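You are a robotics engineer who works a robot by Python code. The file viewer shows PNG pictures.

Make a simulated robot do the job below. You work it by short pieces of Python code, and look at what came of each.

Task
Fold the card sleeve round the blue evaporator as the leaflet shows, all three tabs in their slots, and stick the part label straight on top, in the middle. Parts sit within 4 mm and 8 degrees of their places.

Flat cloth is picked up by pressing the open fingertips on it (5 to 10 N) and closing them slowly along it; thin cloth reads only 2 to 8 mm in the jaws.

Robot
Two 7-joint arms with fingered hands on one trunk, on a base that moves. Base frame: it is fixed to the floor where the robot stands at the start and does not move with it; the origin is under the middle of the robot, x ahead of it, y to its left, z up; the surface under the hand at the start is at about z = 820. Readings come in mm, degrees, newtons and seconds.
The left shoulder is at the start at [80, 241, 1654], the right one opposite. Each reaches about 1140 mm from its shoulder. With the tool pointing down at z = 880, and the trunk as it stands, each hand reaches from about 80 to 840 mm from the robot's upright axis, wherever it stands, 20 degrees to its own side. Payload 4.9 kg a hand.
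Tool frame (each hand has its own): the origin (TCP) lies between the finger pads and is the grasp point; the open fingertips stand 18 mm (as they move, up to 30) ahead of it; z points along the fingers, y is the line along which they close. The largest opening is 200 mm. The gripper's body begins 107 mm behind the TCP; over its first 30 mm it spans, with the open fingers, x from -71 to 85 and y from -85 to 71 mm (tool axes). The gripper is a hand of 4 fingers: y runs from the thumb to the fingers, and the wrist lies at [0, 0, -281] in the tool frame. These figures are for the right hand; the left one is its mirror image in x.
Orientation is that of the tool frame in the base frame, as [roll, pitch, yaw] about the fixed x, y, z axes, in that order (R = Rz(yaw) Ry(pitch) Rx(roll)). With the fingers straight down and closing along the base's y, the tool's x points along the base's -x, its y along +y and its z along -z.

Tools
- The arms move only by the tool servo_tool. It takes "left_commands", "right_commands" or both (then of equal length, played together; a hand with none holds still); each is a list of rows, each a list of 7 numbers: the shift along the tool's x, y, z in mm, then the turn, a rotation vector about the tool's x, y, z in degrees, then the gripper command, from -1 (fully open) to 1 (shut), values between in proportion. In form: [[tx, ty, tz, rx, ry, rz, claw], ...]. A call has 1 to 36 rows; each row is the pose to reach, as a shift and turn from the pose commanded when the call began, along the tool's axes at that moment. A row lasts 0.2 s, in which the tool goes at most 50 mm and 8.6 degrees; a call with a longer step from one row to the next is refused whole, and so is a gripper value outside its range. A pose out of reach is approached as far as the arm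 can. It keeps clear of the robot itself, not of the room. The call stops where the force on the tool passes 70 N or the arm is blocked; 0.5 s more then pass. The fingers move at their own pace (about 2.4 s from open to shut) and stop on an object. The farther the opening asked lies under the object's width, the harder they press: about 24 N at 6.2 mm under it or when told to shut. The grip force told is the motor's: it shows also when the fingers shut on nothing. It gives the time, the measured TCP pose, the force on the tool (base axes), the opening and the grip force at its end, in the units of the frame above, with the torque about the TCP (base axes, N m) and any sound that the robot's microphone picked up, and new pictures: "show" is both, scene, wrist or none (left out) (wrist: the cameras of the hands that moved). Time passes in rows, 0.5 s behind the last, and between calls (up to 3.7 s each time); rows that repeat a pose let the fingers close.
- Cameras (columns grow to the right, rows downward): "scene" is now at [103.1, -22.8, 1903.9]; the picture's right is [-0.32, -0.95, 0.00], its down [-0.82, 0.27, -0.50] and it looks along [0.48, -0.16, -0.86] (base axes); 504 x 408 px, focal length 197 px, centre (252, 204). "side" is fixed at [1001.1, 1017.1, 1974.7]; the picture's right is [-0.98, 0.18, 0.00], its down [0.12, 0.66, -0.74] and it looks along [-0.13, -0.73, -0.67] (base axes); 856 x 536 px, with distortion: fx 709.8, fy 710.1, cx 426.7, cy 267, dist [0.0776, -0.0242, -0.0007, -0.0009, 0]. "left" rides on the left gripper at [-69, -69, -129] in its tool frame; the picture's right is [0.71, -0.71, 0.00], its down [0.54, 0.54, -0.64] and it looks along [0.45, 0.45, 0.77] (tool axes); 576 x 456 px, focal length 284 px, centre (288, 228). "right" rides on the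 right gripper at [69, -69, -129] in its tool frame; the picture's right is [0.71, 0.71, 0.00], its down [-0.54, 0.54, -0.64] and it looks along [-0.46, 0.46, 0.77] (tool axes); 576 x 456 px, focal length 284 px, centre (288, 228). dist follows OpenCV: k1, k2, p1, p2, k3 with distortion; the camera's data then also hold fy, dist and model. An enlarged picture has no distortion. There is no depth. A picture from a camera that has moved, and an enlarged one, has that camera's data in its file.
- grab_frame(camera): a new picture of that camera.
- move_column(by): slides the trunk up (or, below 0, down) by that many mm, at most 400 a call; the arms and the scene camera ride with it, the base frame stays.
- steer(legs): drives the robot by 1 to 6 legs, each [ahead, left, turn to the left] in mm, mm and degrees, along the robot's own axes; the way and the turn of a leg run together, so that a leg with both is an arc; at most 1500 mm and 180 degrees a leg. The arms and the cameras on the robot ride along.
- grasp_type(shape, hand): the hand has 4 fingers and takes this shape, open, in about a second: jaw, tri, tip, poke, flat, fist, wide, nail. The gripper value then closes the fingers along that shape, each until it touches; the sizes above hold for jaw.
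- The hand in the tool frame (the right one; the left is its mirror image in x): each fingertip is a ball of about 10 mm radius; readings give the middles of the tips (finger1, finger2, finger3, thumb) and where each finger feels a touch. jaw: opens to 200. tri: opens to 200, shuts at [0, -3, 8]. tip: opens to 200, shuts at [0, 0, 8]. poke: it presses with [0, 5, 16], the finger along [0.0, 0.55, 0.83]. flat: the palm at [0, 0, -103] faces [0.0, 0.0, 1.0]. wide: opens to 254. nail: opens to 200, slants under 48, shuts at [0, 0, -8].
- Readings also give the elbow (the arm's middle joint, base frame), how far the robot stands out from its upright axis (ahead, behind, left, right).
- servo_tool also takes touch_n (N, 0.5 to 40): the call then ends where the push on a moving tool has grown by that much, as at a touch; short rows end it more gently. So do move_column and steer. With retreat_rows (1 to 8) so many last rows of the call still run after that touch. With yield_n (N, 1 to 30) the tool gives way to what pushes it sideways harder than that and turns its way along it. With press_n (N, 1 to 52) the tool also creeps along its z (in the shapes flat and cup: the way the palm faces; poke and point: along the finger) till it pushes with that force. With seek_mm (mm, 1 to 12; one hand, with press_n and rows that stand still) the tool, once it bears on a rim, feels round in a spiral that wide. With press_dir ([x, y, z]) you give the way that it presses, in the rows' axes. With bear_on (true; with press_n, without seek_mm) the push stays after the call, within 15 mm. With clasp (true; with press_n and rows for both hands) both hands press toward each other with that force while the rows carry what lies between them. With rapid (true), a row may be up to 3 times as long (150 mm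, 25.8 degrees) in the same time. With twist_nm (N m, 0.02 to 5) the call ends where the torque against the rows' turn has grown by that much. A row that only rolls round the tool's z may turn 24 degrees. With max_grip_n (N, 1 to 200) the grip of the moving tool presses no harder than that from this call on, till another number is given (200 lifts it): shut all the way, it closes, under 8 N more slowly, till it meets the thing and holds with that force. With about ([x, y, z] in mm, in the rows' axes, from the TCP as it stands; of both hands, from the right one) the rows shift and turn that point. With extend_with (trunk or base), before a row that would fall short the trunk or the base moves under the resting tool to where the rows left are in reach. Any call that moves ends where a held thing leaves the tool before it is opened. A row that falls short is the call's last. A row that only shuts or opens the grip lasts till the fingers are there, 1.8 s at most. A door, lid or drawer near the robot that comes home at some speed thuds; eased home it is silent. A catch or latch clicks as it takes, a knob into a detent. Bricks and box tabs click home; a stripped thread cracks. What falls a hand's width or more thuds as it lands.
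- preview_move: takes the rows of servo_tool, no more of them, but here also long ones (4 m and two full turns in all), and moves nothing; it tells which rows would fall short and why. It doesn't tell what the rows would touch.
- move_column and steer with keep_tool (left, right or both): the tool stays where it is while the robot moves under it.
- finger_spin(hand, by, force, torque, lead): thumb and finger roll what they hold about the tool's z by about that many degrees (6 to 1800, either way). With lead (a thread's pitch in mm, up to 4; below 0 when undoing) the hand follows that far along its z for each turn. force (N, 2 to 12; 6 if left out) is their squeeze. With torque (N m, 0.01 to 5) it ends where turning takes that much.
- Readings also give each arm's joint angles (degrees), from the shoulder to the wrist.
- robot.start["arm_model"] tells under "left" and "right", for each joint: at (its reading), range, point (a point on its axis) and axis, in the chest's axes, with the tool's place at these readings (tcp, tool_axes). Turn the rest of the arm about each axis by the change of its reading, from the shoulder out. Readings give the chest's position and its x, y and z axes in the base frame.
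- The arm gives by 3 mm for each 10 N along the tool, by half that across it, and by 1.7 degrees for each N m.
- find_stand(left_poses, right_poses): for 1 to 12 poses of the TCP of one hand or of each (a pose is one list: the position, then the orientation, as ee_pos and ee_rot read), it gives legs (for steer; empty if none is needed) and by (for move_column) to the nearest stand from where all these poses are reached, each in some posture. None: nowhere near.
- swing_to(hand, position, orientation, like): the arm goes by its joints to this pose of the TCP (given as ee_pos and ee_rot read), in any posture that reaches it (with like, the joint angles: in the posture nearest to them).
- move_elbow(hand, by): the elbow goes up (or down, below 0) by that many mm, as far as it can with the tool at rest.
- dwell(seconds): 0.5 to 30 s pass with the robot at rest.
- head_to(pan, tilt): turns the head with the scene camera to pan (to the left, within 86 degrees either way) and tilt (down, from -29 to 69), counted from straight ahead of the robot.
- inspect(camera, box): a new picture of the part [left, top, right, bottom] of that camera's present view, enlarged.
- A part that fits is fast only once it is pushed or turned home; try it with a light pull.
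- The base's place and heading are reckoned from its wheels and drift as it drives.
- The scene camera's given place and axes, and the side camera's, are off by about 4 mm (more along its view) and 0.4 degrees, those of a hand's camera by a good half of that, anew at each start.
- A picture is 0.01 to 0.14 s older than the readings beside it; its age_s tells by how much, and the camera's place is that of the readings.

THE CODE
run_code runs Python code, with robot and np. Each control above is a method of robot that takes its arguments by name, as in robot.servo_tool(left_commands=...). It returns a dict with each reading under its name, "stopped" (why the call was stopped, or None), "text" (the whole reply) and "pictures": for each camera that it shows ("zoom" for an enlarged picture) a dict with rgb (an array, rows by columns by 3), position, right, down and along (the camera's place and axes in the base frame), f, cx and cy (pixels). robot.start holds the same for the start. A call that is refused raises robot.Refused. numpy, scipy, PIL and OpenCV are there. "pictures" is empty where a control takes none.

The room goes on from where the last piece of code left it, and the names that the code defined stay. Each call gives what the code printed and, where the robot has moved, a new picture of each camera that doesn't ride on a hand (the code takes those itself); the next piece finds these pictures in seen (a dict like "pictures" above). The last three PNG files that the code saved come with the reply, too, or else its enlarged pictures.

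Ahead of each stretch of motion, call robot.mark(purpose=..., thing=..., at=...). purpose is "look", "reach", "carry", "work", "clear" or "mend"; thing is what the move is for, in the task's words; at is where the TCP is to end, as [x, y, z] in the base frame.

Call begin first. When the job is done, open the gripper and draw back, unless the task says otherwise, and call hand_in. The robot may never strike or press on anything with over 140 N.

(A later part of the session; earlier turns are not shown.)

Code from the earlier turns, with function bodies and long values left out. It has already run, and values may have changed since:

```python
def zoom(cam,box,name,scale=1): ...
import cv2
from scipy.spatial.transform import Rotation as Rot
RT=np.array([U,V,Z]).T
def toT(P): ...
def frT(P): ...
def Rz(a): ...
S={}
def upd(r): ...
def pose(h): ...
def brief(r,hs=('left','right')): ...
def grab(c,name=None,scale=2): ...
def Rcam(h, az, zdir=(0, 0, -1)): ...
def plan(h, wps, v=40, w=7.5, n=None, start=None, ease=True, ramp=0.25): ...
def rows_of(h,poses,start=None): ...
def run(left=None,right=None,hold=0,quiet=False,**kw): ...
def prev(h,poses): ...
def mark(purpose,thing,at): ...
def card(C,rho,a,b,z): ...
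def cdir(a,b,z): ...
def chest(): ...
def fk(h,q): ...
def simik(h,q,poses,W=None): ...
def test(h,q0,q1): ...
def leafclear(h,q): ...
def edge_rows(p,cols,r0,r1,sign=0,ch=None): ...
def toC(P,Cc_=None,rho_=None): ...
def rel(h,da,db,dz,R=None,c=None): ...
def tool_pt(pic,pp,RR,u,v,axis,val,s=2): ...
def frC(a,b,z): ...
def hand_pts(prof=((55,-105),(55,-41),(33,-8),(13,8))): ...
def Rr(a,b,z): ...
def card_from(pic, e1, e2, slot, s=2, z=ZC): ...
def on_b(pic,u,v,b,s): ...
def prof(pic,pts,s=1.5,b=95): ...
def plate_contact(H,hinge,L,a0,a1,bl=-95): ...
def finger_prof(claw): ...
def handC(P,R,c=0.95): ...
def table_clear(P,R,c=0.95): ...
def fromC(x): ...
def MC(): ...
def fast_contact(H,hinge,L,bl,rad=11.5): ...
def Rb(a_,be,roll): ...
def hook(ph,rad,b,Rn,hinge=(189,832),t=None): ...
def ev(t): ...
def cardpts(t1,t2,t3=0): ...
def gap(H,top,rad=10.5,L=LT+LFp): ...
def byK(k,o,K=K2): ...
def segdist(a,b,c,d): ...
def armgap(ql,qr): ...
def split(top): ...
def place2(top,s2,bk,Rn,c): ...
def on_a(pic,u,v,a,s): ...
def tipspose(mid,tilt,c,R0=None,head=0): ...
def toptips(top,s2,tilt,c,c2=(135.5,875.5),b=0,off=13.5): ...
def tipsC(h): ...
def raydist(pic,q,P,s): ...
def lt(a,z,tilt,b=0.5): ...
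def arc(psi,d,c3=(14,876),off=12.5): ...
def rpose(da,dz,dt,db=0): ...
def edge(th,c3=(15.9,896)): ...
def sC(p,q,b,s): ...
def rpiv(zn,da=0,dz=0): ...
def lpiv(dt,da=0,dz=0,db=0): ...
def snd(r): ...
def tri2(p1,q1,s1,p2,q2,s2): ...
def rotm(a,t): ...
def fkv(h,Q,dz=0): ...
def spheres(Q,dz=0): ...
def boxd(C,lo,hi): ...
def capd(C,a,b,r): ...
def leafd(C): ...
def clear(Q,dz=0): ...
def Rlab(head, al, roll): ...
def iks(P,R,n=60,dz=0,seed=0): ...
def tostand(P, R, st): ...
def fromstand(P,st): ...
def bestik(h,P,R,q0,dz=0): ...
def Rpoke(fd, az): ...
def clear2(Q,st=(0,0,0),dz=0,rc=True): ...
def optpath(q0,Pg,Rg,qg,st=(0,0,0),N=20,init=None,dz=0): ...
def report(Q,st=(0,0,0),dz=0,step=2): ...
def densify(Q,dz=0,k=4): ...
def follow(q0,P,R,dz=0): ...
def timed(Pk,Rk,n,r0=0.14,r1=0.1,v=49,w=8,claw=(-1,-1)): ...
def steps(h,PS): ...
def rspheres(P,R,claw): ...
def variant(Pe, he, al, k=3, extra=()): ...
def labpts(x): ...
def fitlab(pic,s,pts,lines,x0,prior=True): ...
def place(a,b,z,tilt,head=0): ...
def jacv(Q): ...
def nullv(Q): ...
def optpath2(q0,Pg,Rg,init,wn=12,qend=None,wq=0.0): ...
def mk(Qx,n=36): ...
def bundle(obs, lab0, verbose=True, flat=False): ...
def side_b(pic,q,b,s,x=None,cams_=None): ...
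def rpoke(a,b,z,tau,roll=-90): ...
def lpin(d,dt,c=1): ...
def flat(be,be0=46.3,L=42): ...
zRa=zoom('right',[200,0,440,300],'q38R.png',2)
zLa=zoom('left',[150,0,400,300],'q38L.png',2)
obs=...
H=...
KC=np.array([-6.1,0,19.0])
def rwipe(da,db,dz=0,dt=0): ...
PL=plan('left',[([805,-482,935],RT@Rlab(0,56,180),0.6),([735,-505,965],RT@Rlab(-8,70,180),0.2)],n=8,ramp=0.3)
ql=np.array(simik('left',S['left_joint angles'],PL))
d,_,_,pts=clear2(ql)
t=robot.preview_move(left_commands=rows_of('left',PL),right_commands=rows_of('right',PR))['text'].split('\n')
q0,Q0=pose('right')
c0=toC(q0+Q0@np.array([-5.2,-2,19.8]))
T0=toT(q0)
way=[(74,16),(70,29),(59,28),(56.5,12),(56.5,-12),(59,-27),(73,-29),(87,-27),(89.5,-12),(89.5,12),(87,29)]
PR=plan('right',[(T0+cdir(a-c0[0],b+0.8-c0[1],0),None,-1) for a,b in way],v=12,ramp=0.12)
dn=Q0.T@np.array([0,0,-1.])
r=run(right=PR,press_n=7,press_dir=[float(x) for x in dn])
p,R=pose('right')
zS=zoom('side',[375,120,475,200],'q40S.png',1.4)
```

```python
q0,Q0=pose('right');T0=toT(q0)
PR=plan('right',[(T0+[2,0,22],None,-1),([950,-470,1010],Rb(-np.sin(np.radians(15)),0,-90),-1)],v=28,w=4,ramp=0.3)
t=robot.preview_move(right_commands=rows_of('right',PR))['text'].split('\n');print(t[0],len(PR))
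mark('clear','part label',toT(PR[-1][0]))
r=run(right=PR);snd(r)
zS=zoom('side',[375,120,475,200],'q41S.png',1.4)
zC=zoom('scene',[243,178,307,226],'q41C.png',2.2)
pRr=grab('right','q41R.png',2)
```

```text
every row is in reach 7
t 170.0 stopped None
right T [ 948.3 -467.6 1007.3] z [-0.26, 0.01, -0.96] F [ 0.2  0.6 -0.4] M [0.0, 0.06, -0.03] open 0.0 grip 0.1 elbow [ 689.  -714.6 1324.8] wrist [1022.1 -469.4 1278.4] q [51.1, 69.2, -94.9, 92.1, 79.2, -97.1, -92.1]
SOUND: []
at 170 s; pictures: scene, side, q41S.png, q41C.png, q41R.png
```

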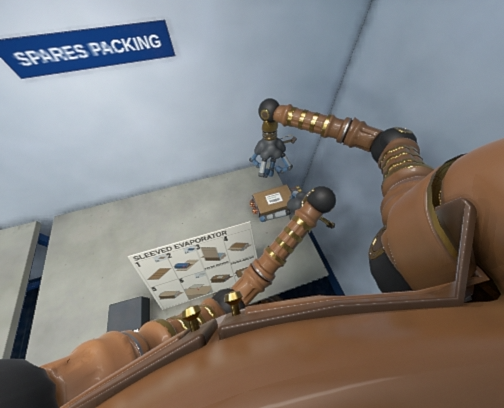

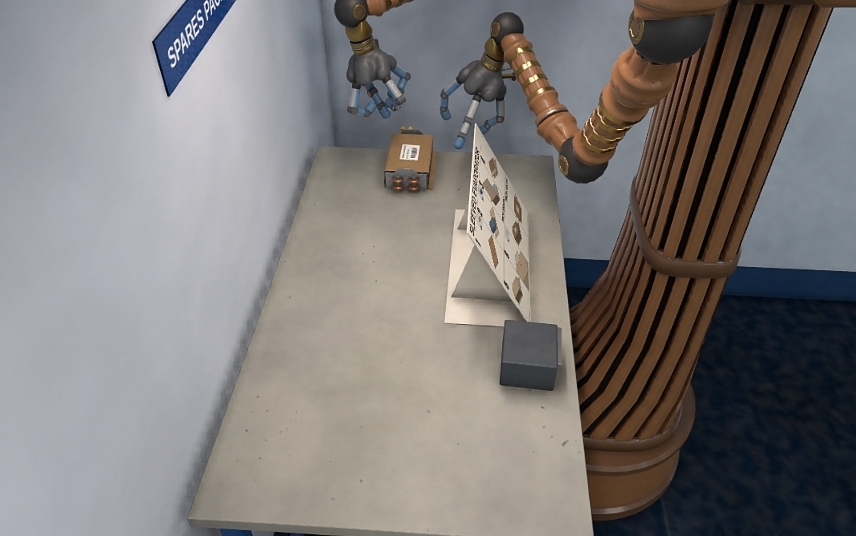

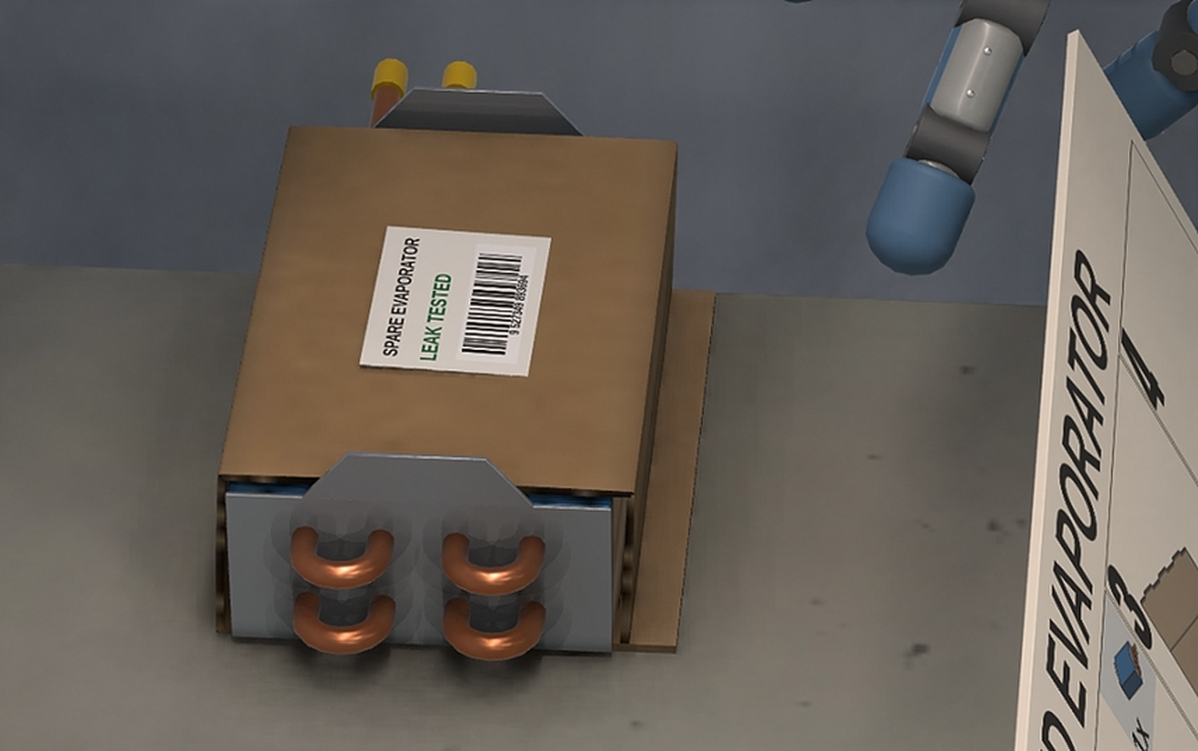

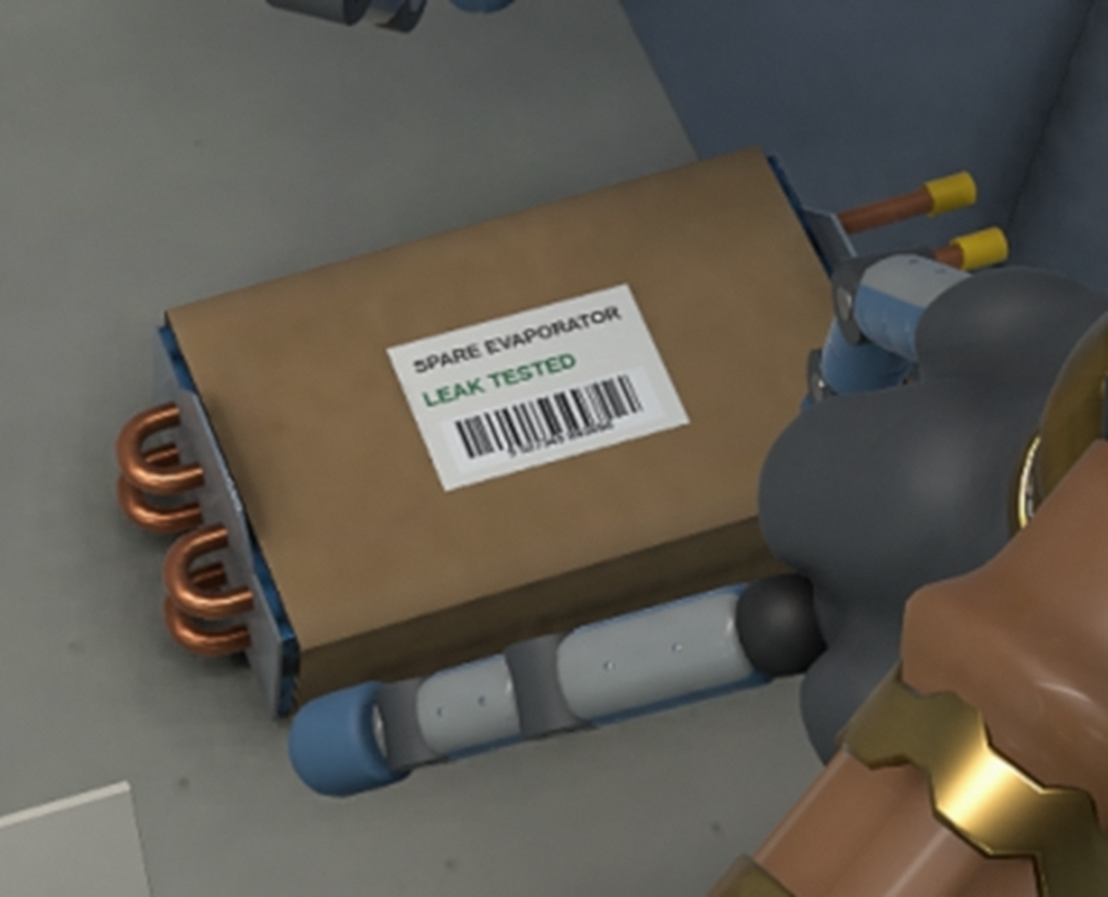

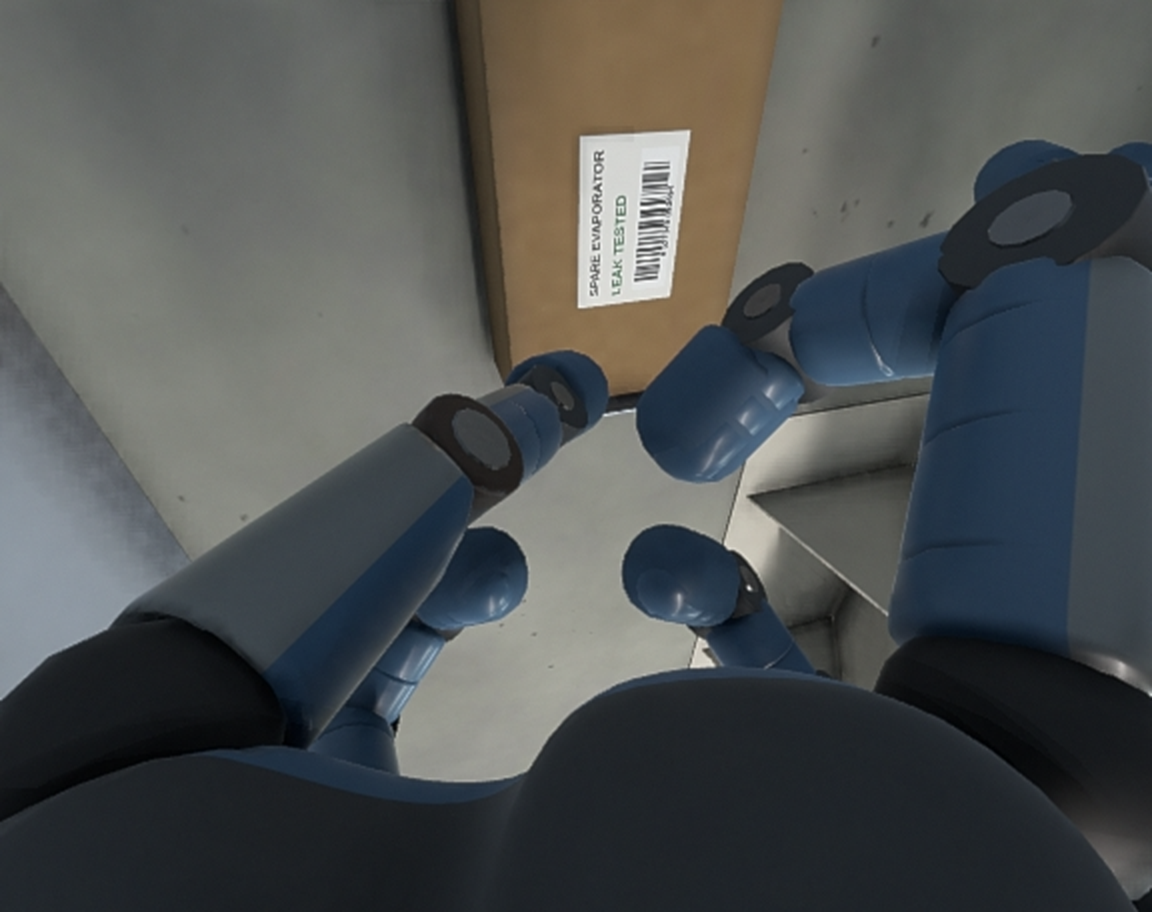

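```python
H=cv2.getPerspectiveTransform(np.float32([(290,126),(677,142),(632,491),(219,474)]),np.float32([(60.2,-96),(-60.2,-96),(-60.2,96),(60.2,96)]))
X=cv2.perspectiveTransform(np.float32([[(387,226),(551,237),(527,376),(359,366)]]),H)[0];print(X,'centre',X.mean(0),'angle',np.degrees(np.arctan2(*((X[3]+X[2]-X[0]-X[1])[[0,1]]))))
mark('clear','sleeved evaporator',toT(pose('right')[0]))
r=upd(robot.grasp_type(shape='jaw',hand='right'));brief(r);snd(r);print(r.get('left_touch'),r.get('right_touch'))
pL=grab('left','q42L.png',2)
z2=zoom('side',[378,160,442,200],'q42S.png',1.3)
zA=zoom('side',[430,110,600,400],'q42T.png',1.4)
```

```text
[[ 24.6 -41. ]
 [-25.7 -38.6]
 [-24.7  38.1]
 [ 25.4  36.5]] centre [-0.1 -1.2] angle 0.6194957
t 170.9 stopped None
left T [ 734.9 -502.8  966.4] z [0.33, -0.05, -0.94] F [-0.1  0.3  0.6] M [-0.02, -0.02, 0.0] open 80.3 grip 0.0 elbow [ 460.9 -137.5 1090.8] wrist [ 641.7 -488.5 1231.1] q [-74.9, 23.3, 11.3, 92.8, -21.2, -103.0, 49.5]
right T [ 948.7 -467.1 1007. ] z [-0.26, 0.01, -0.97] F [ 0.7 -0.   0.8] M [0.02, 0.01, 0.0] open 188.8 grip 0.1 elbow [ 687.3 -712.6 1326. ] wrist [1022.2 -468.6 1278.2] q [51.1, 69.1, -95.0, 92.1, 79.2, -97.1, -92.1]
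SOUND: []
None None
at 171 s; pictures: scene, side, q42L.png, q42S.png, q42T.png
```

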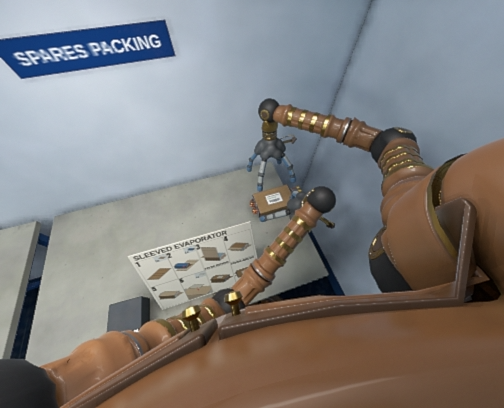

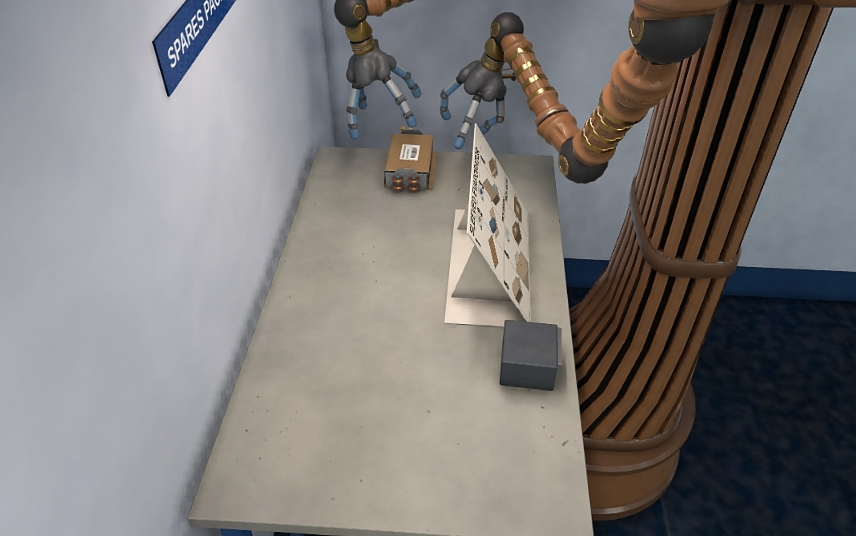

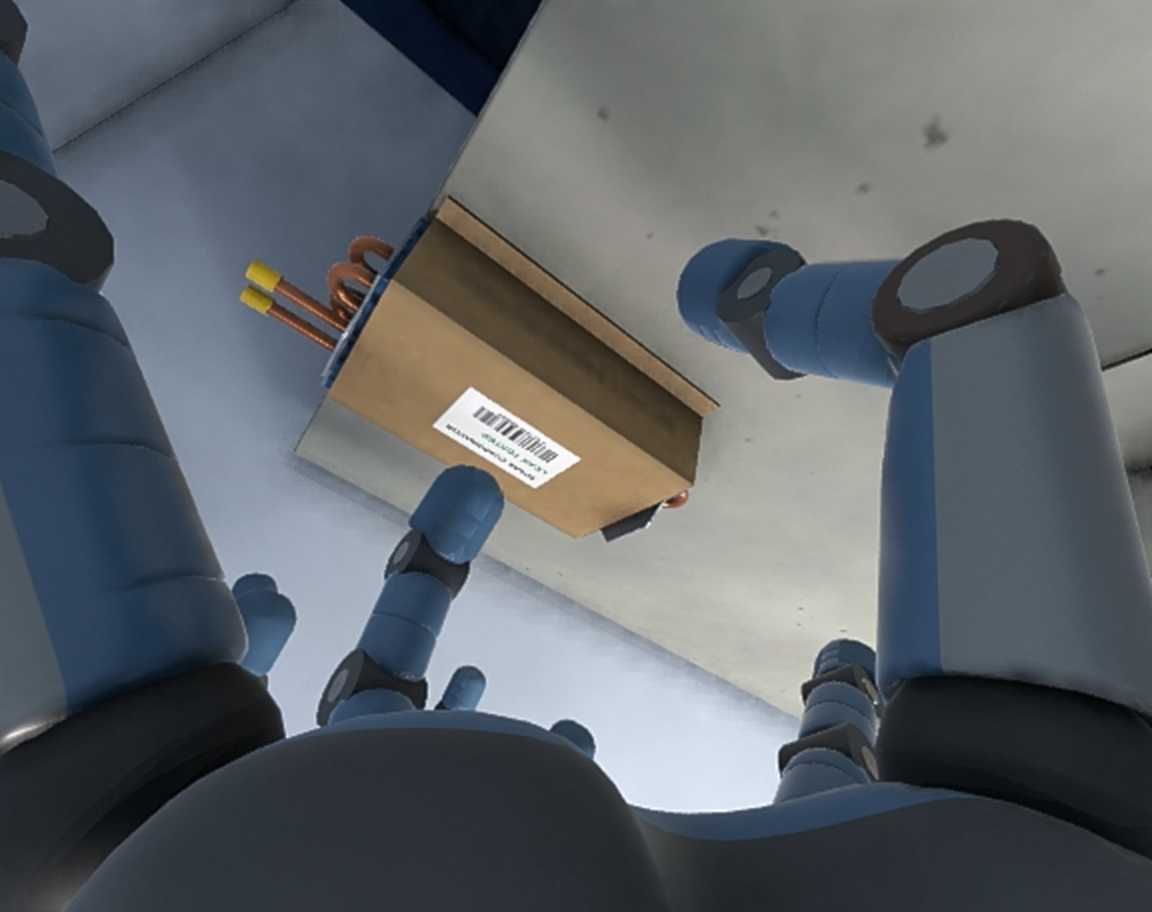

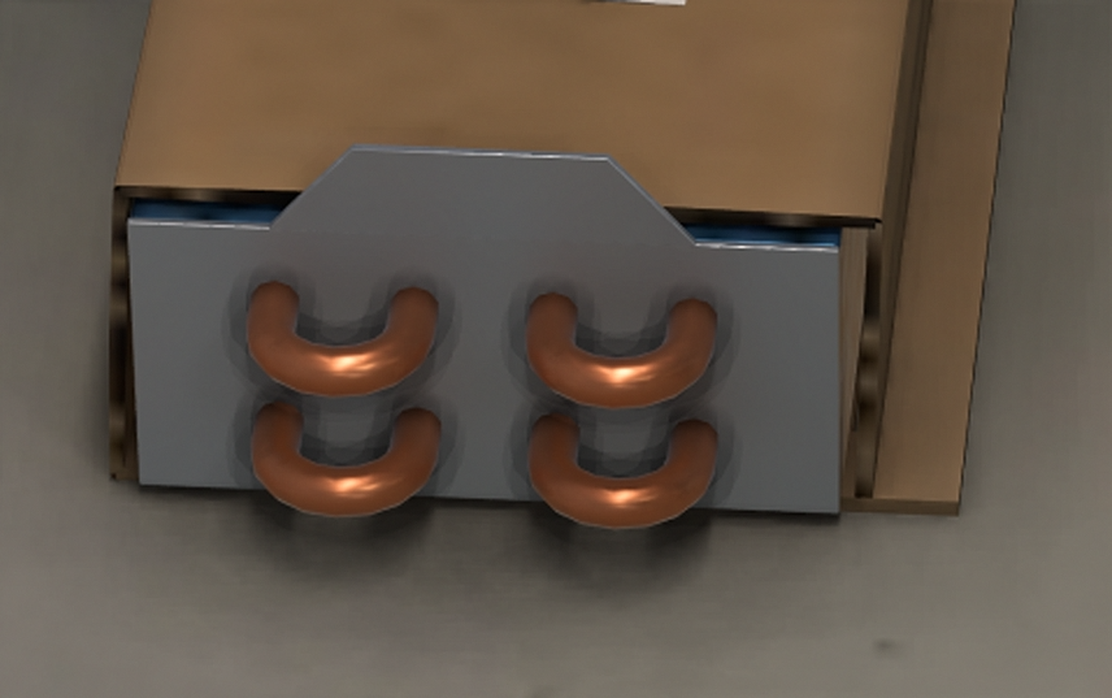

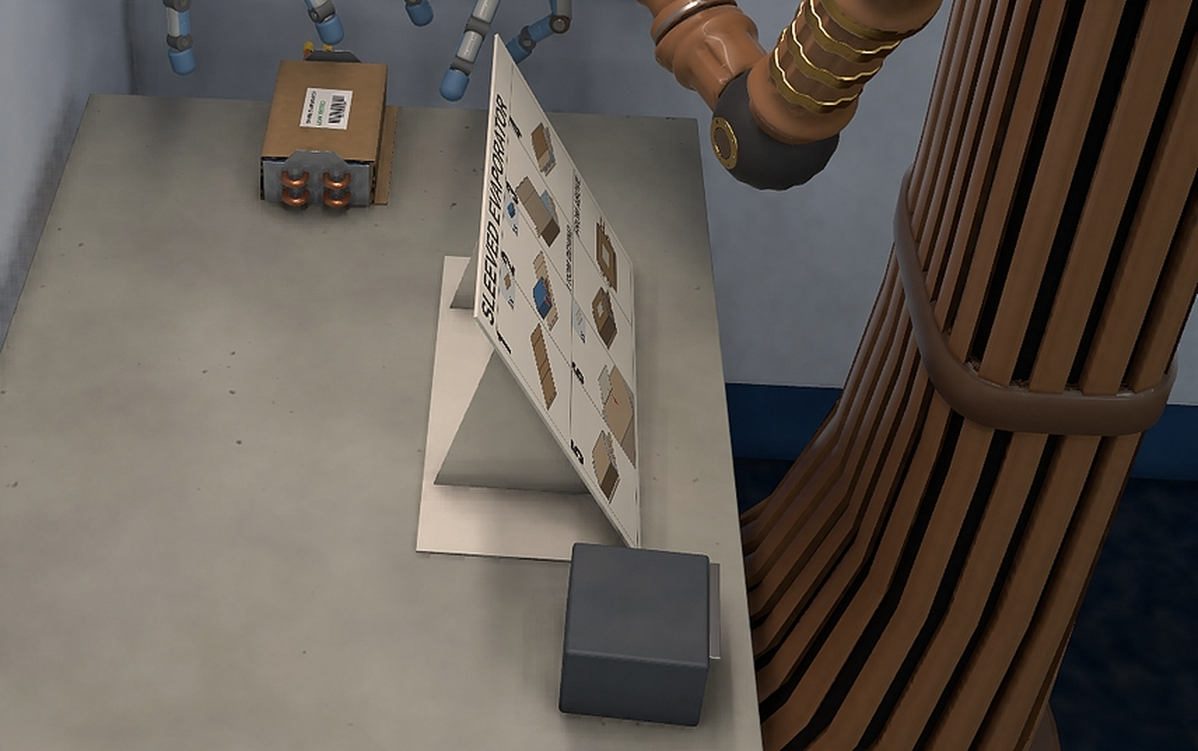

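Request:
hand_in()

```text
Handed in.
```

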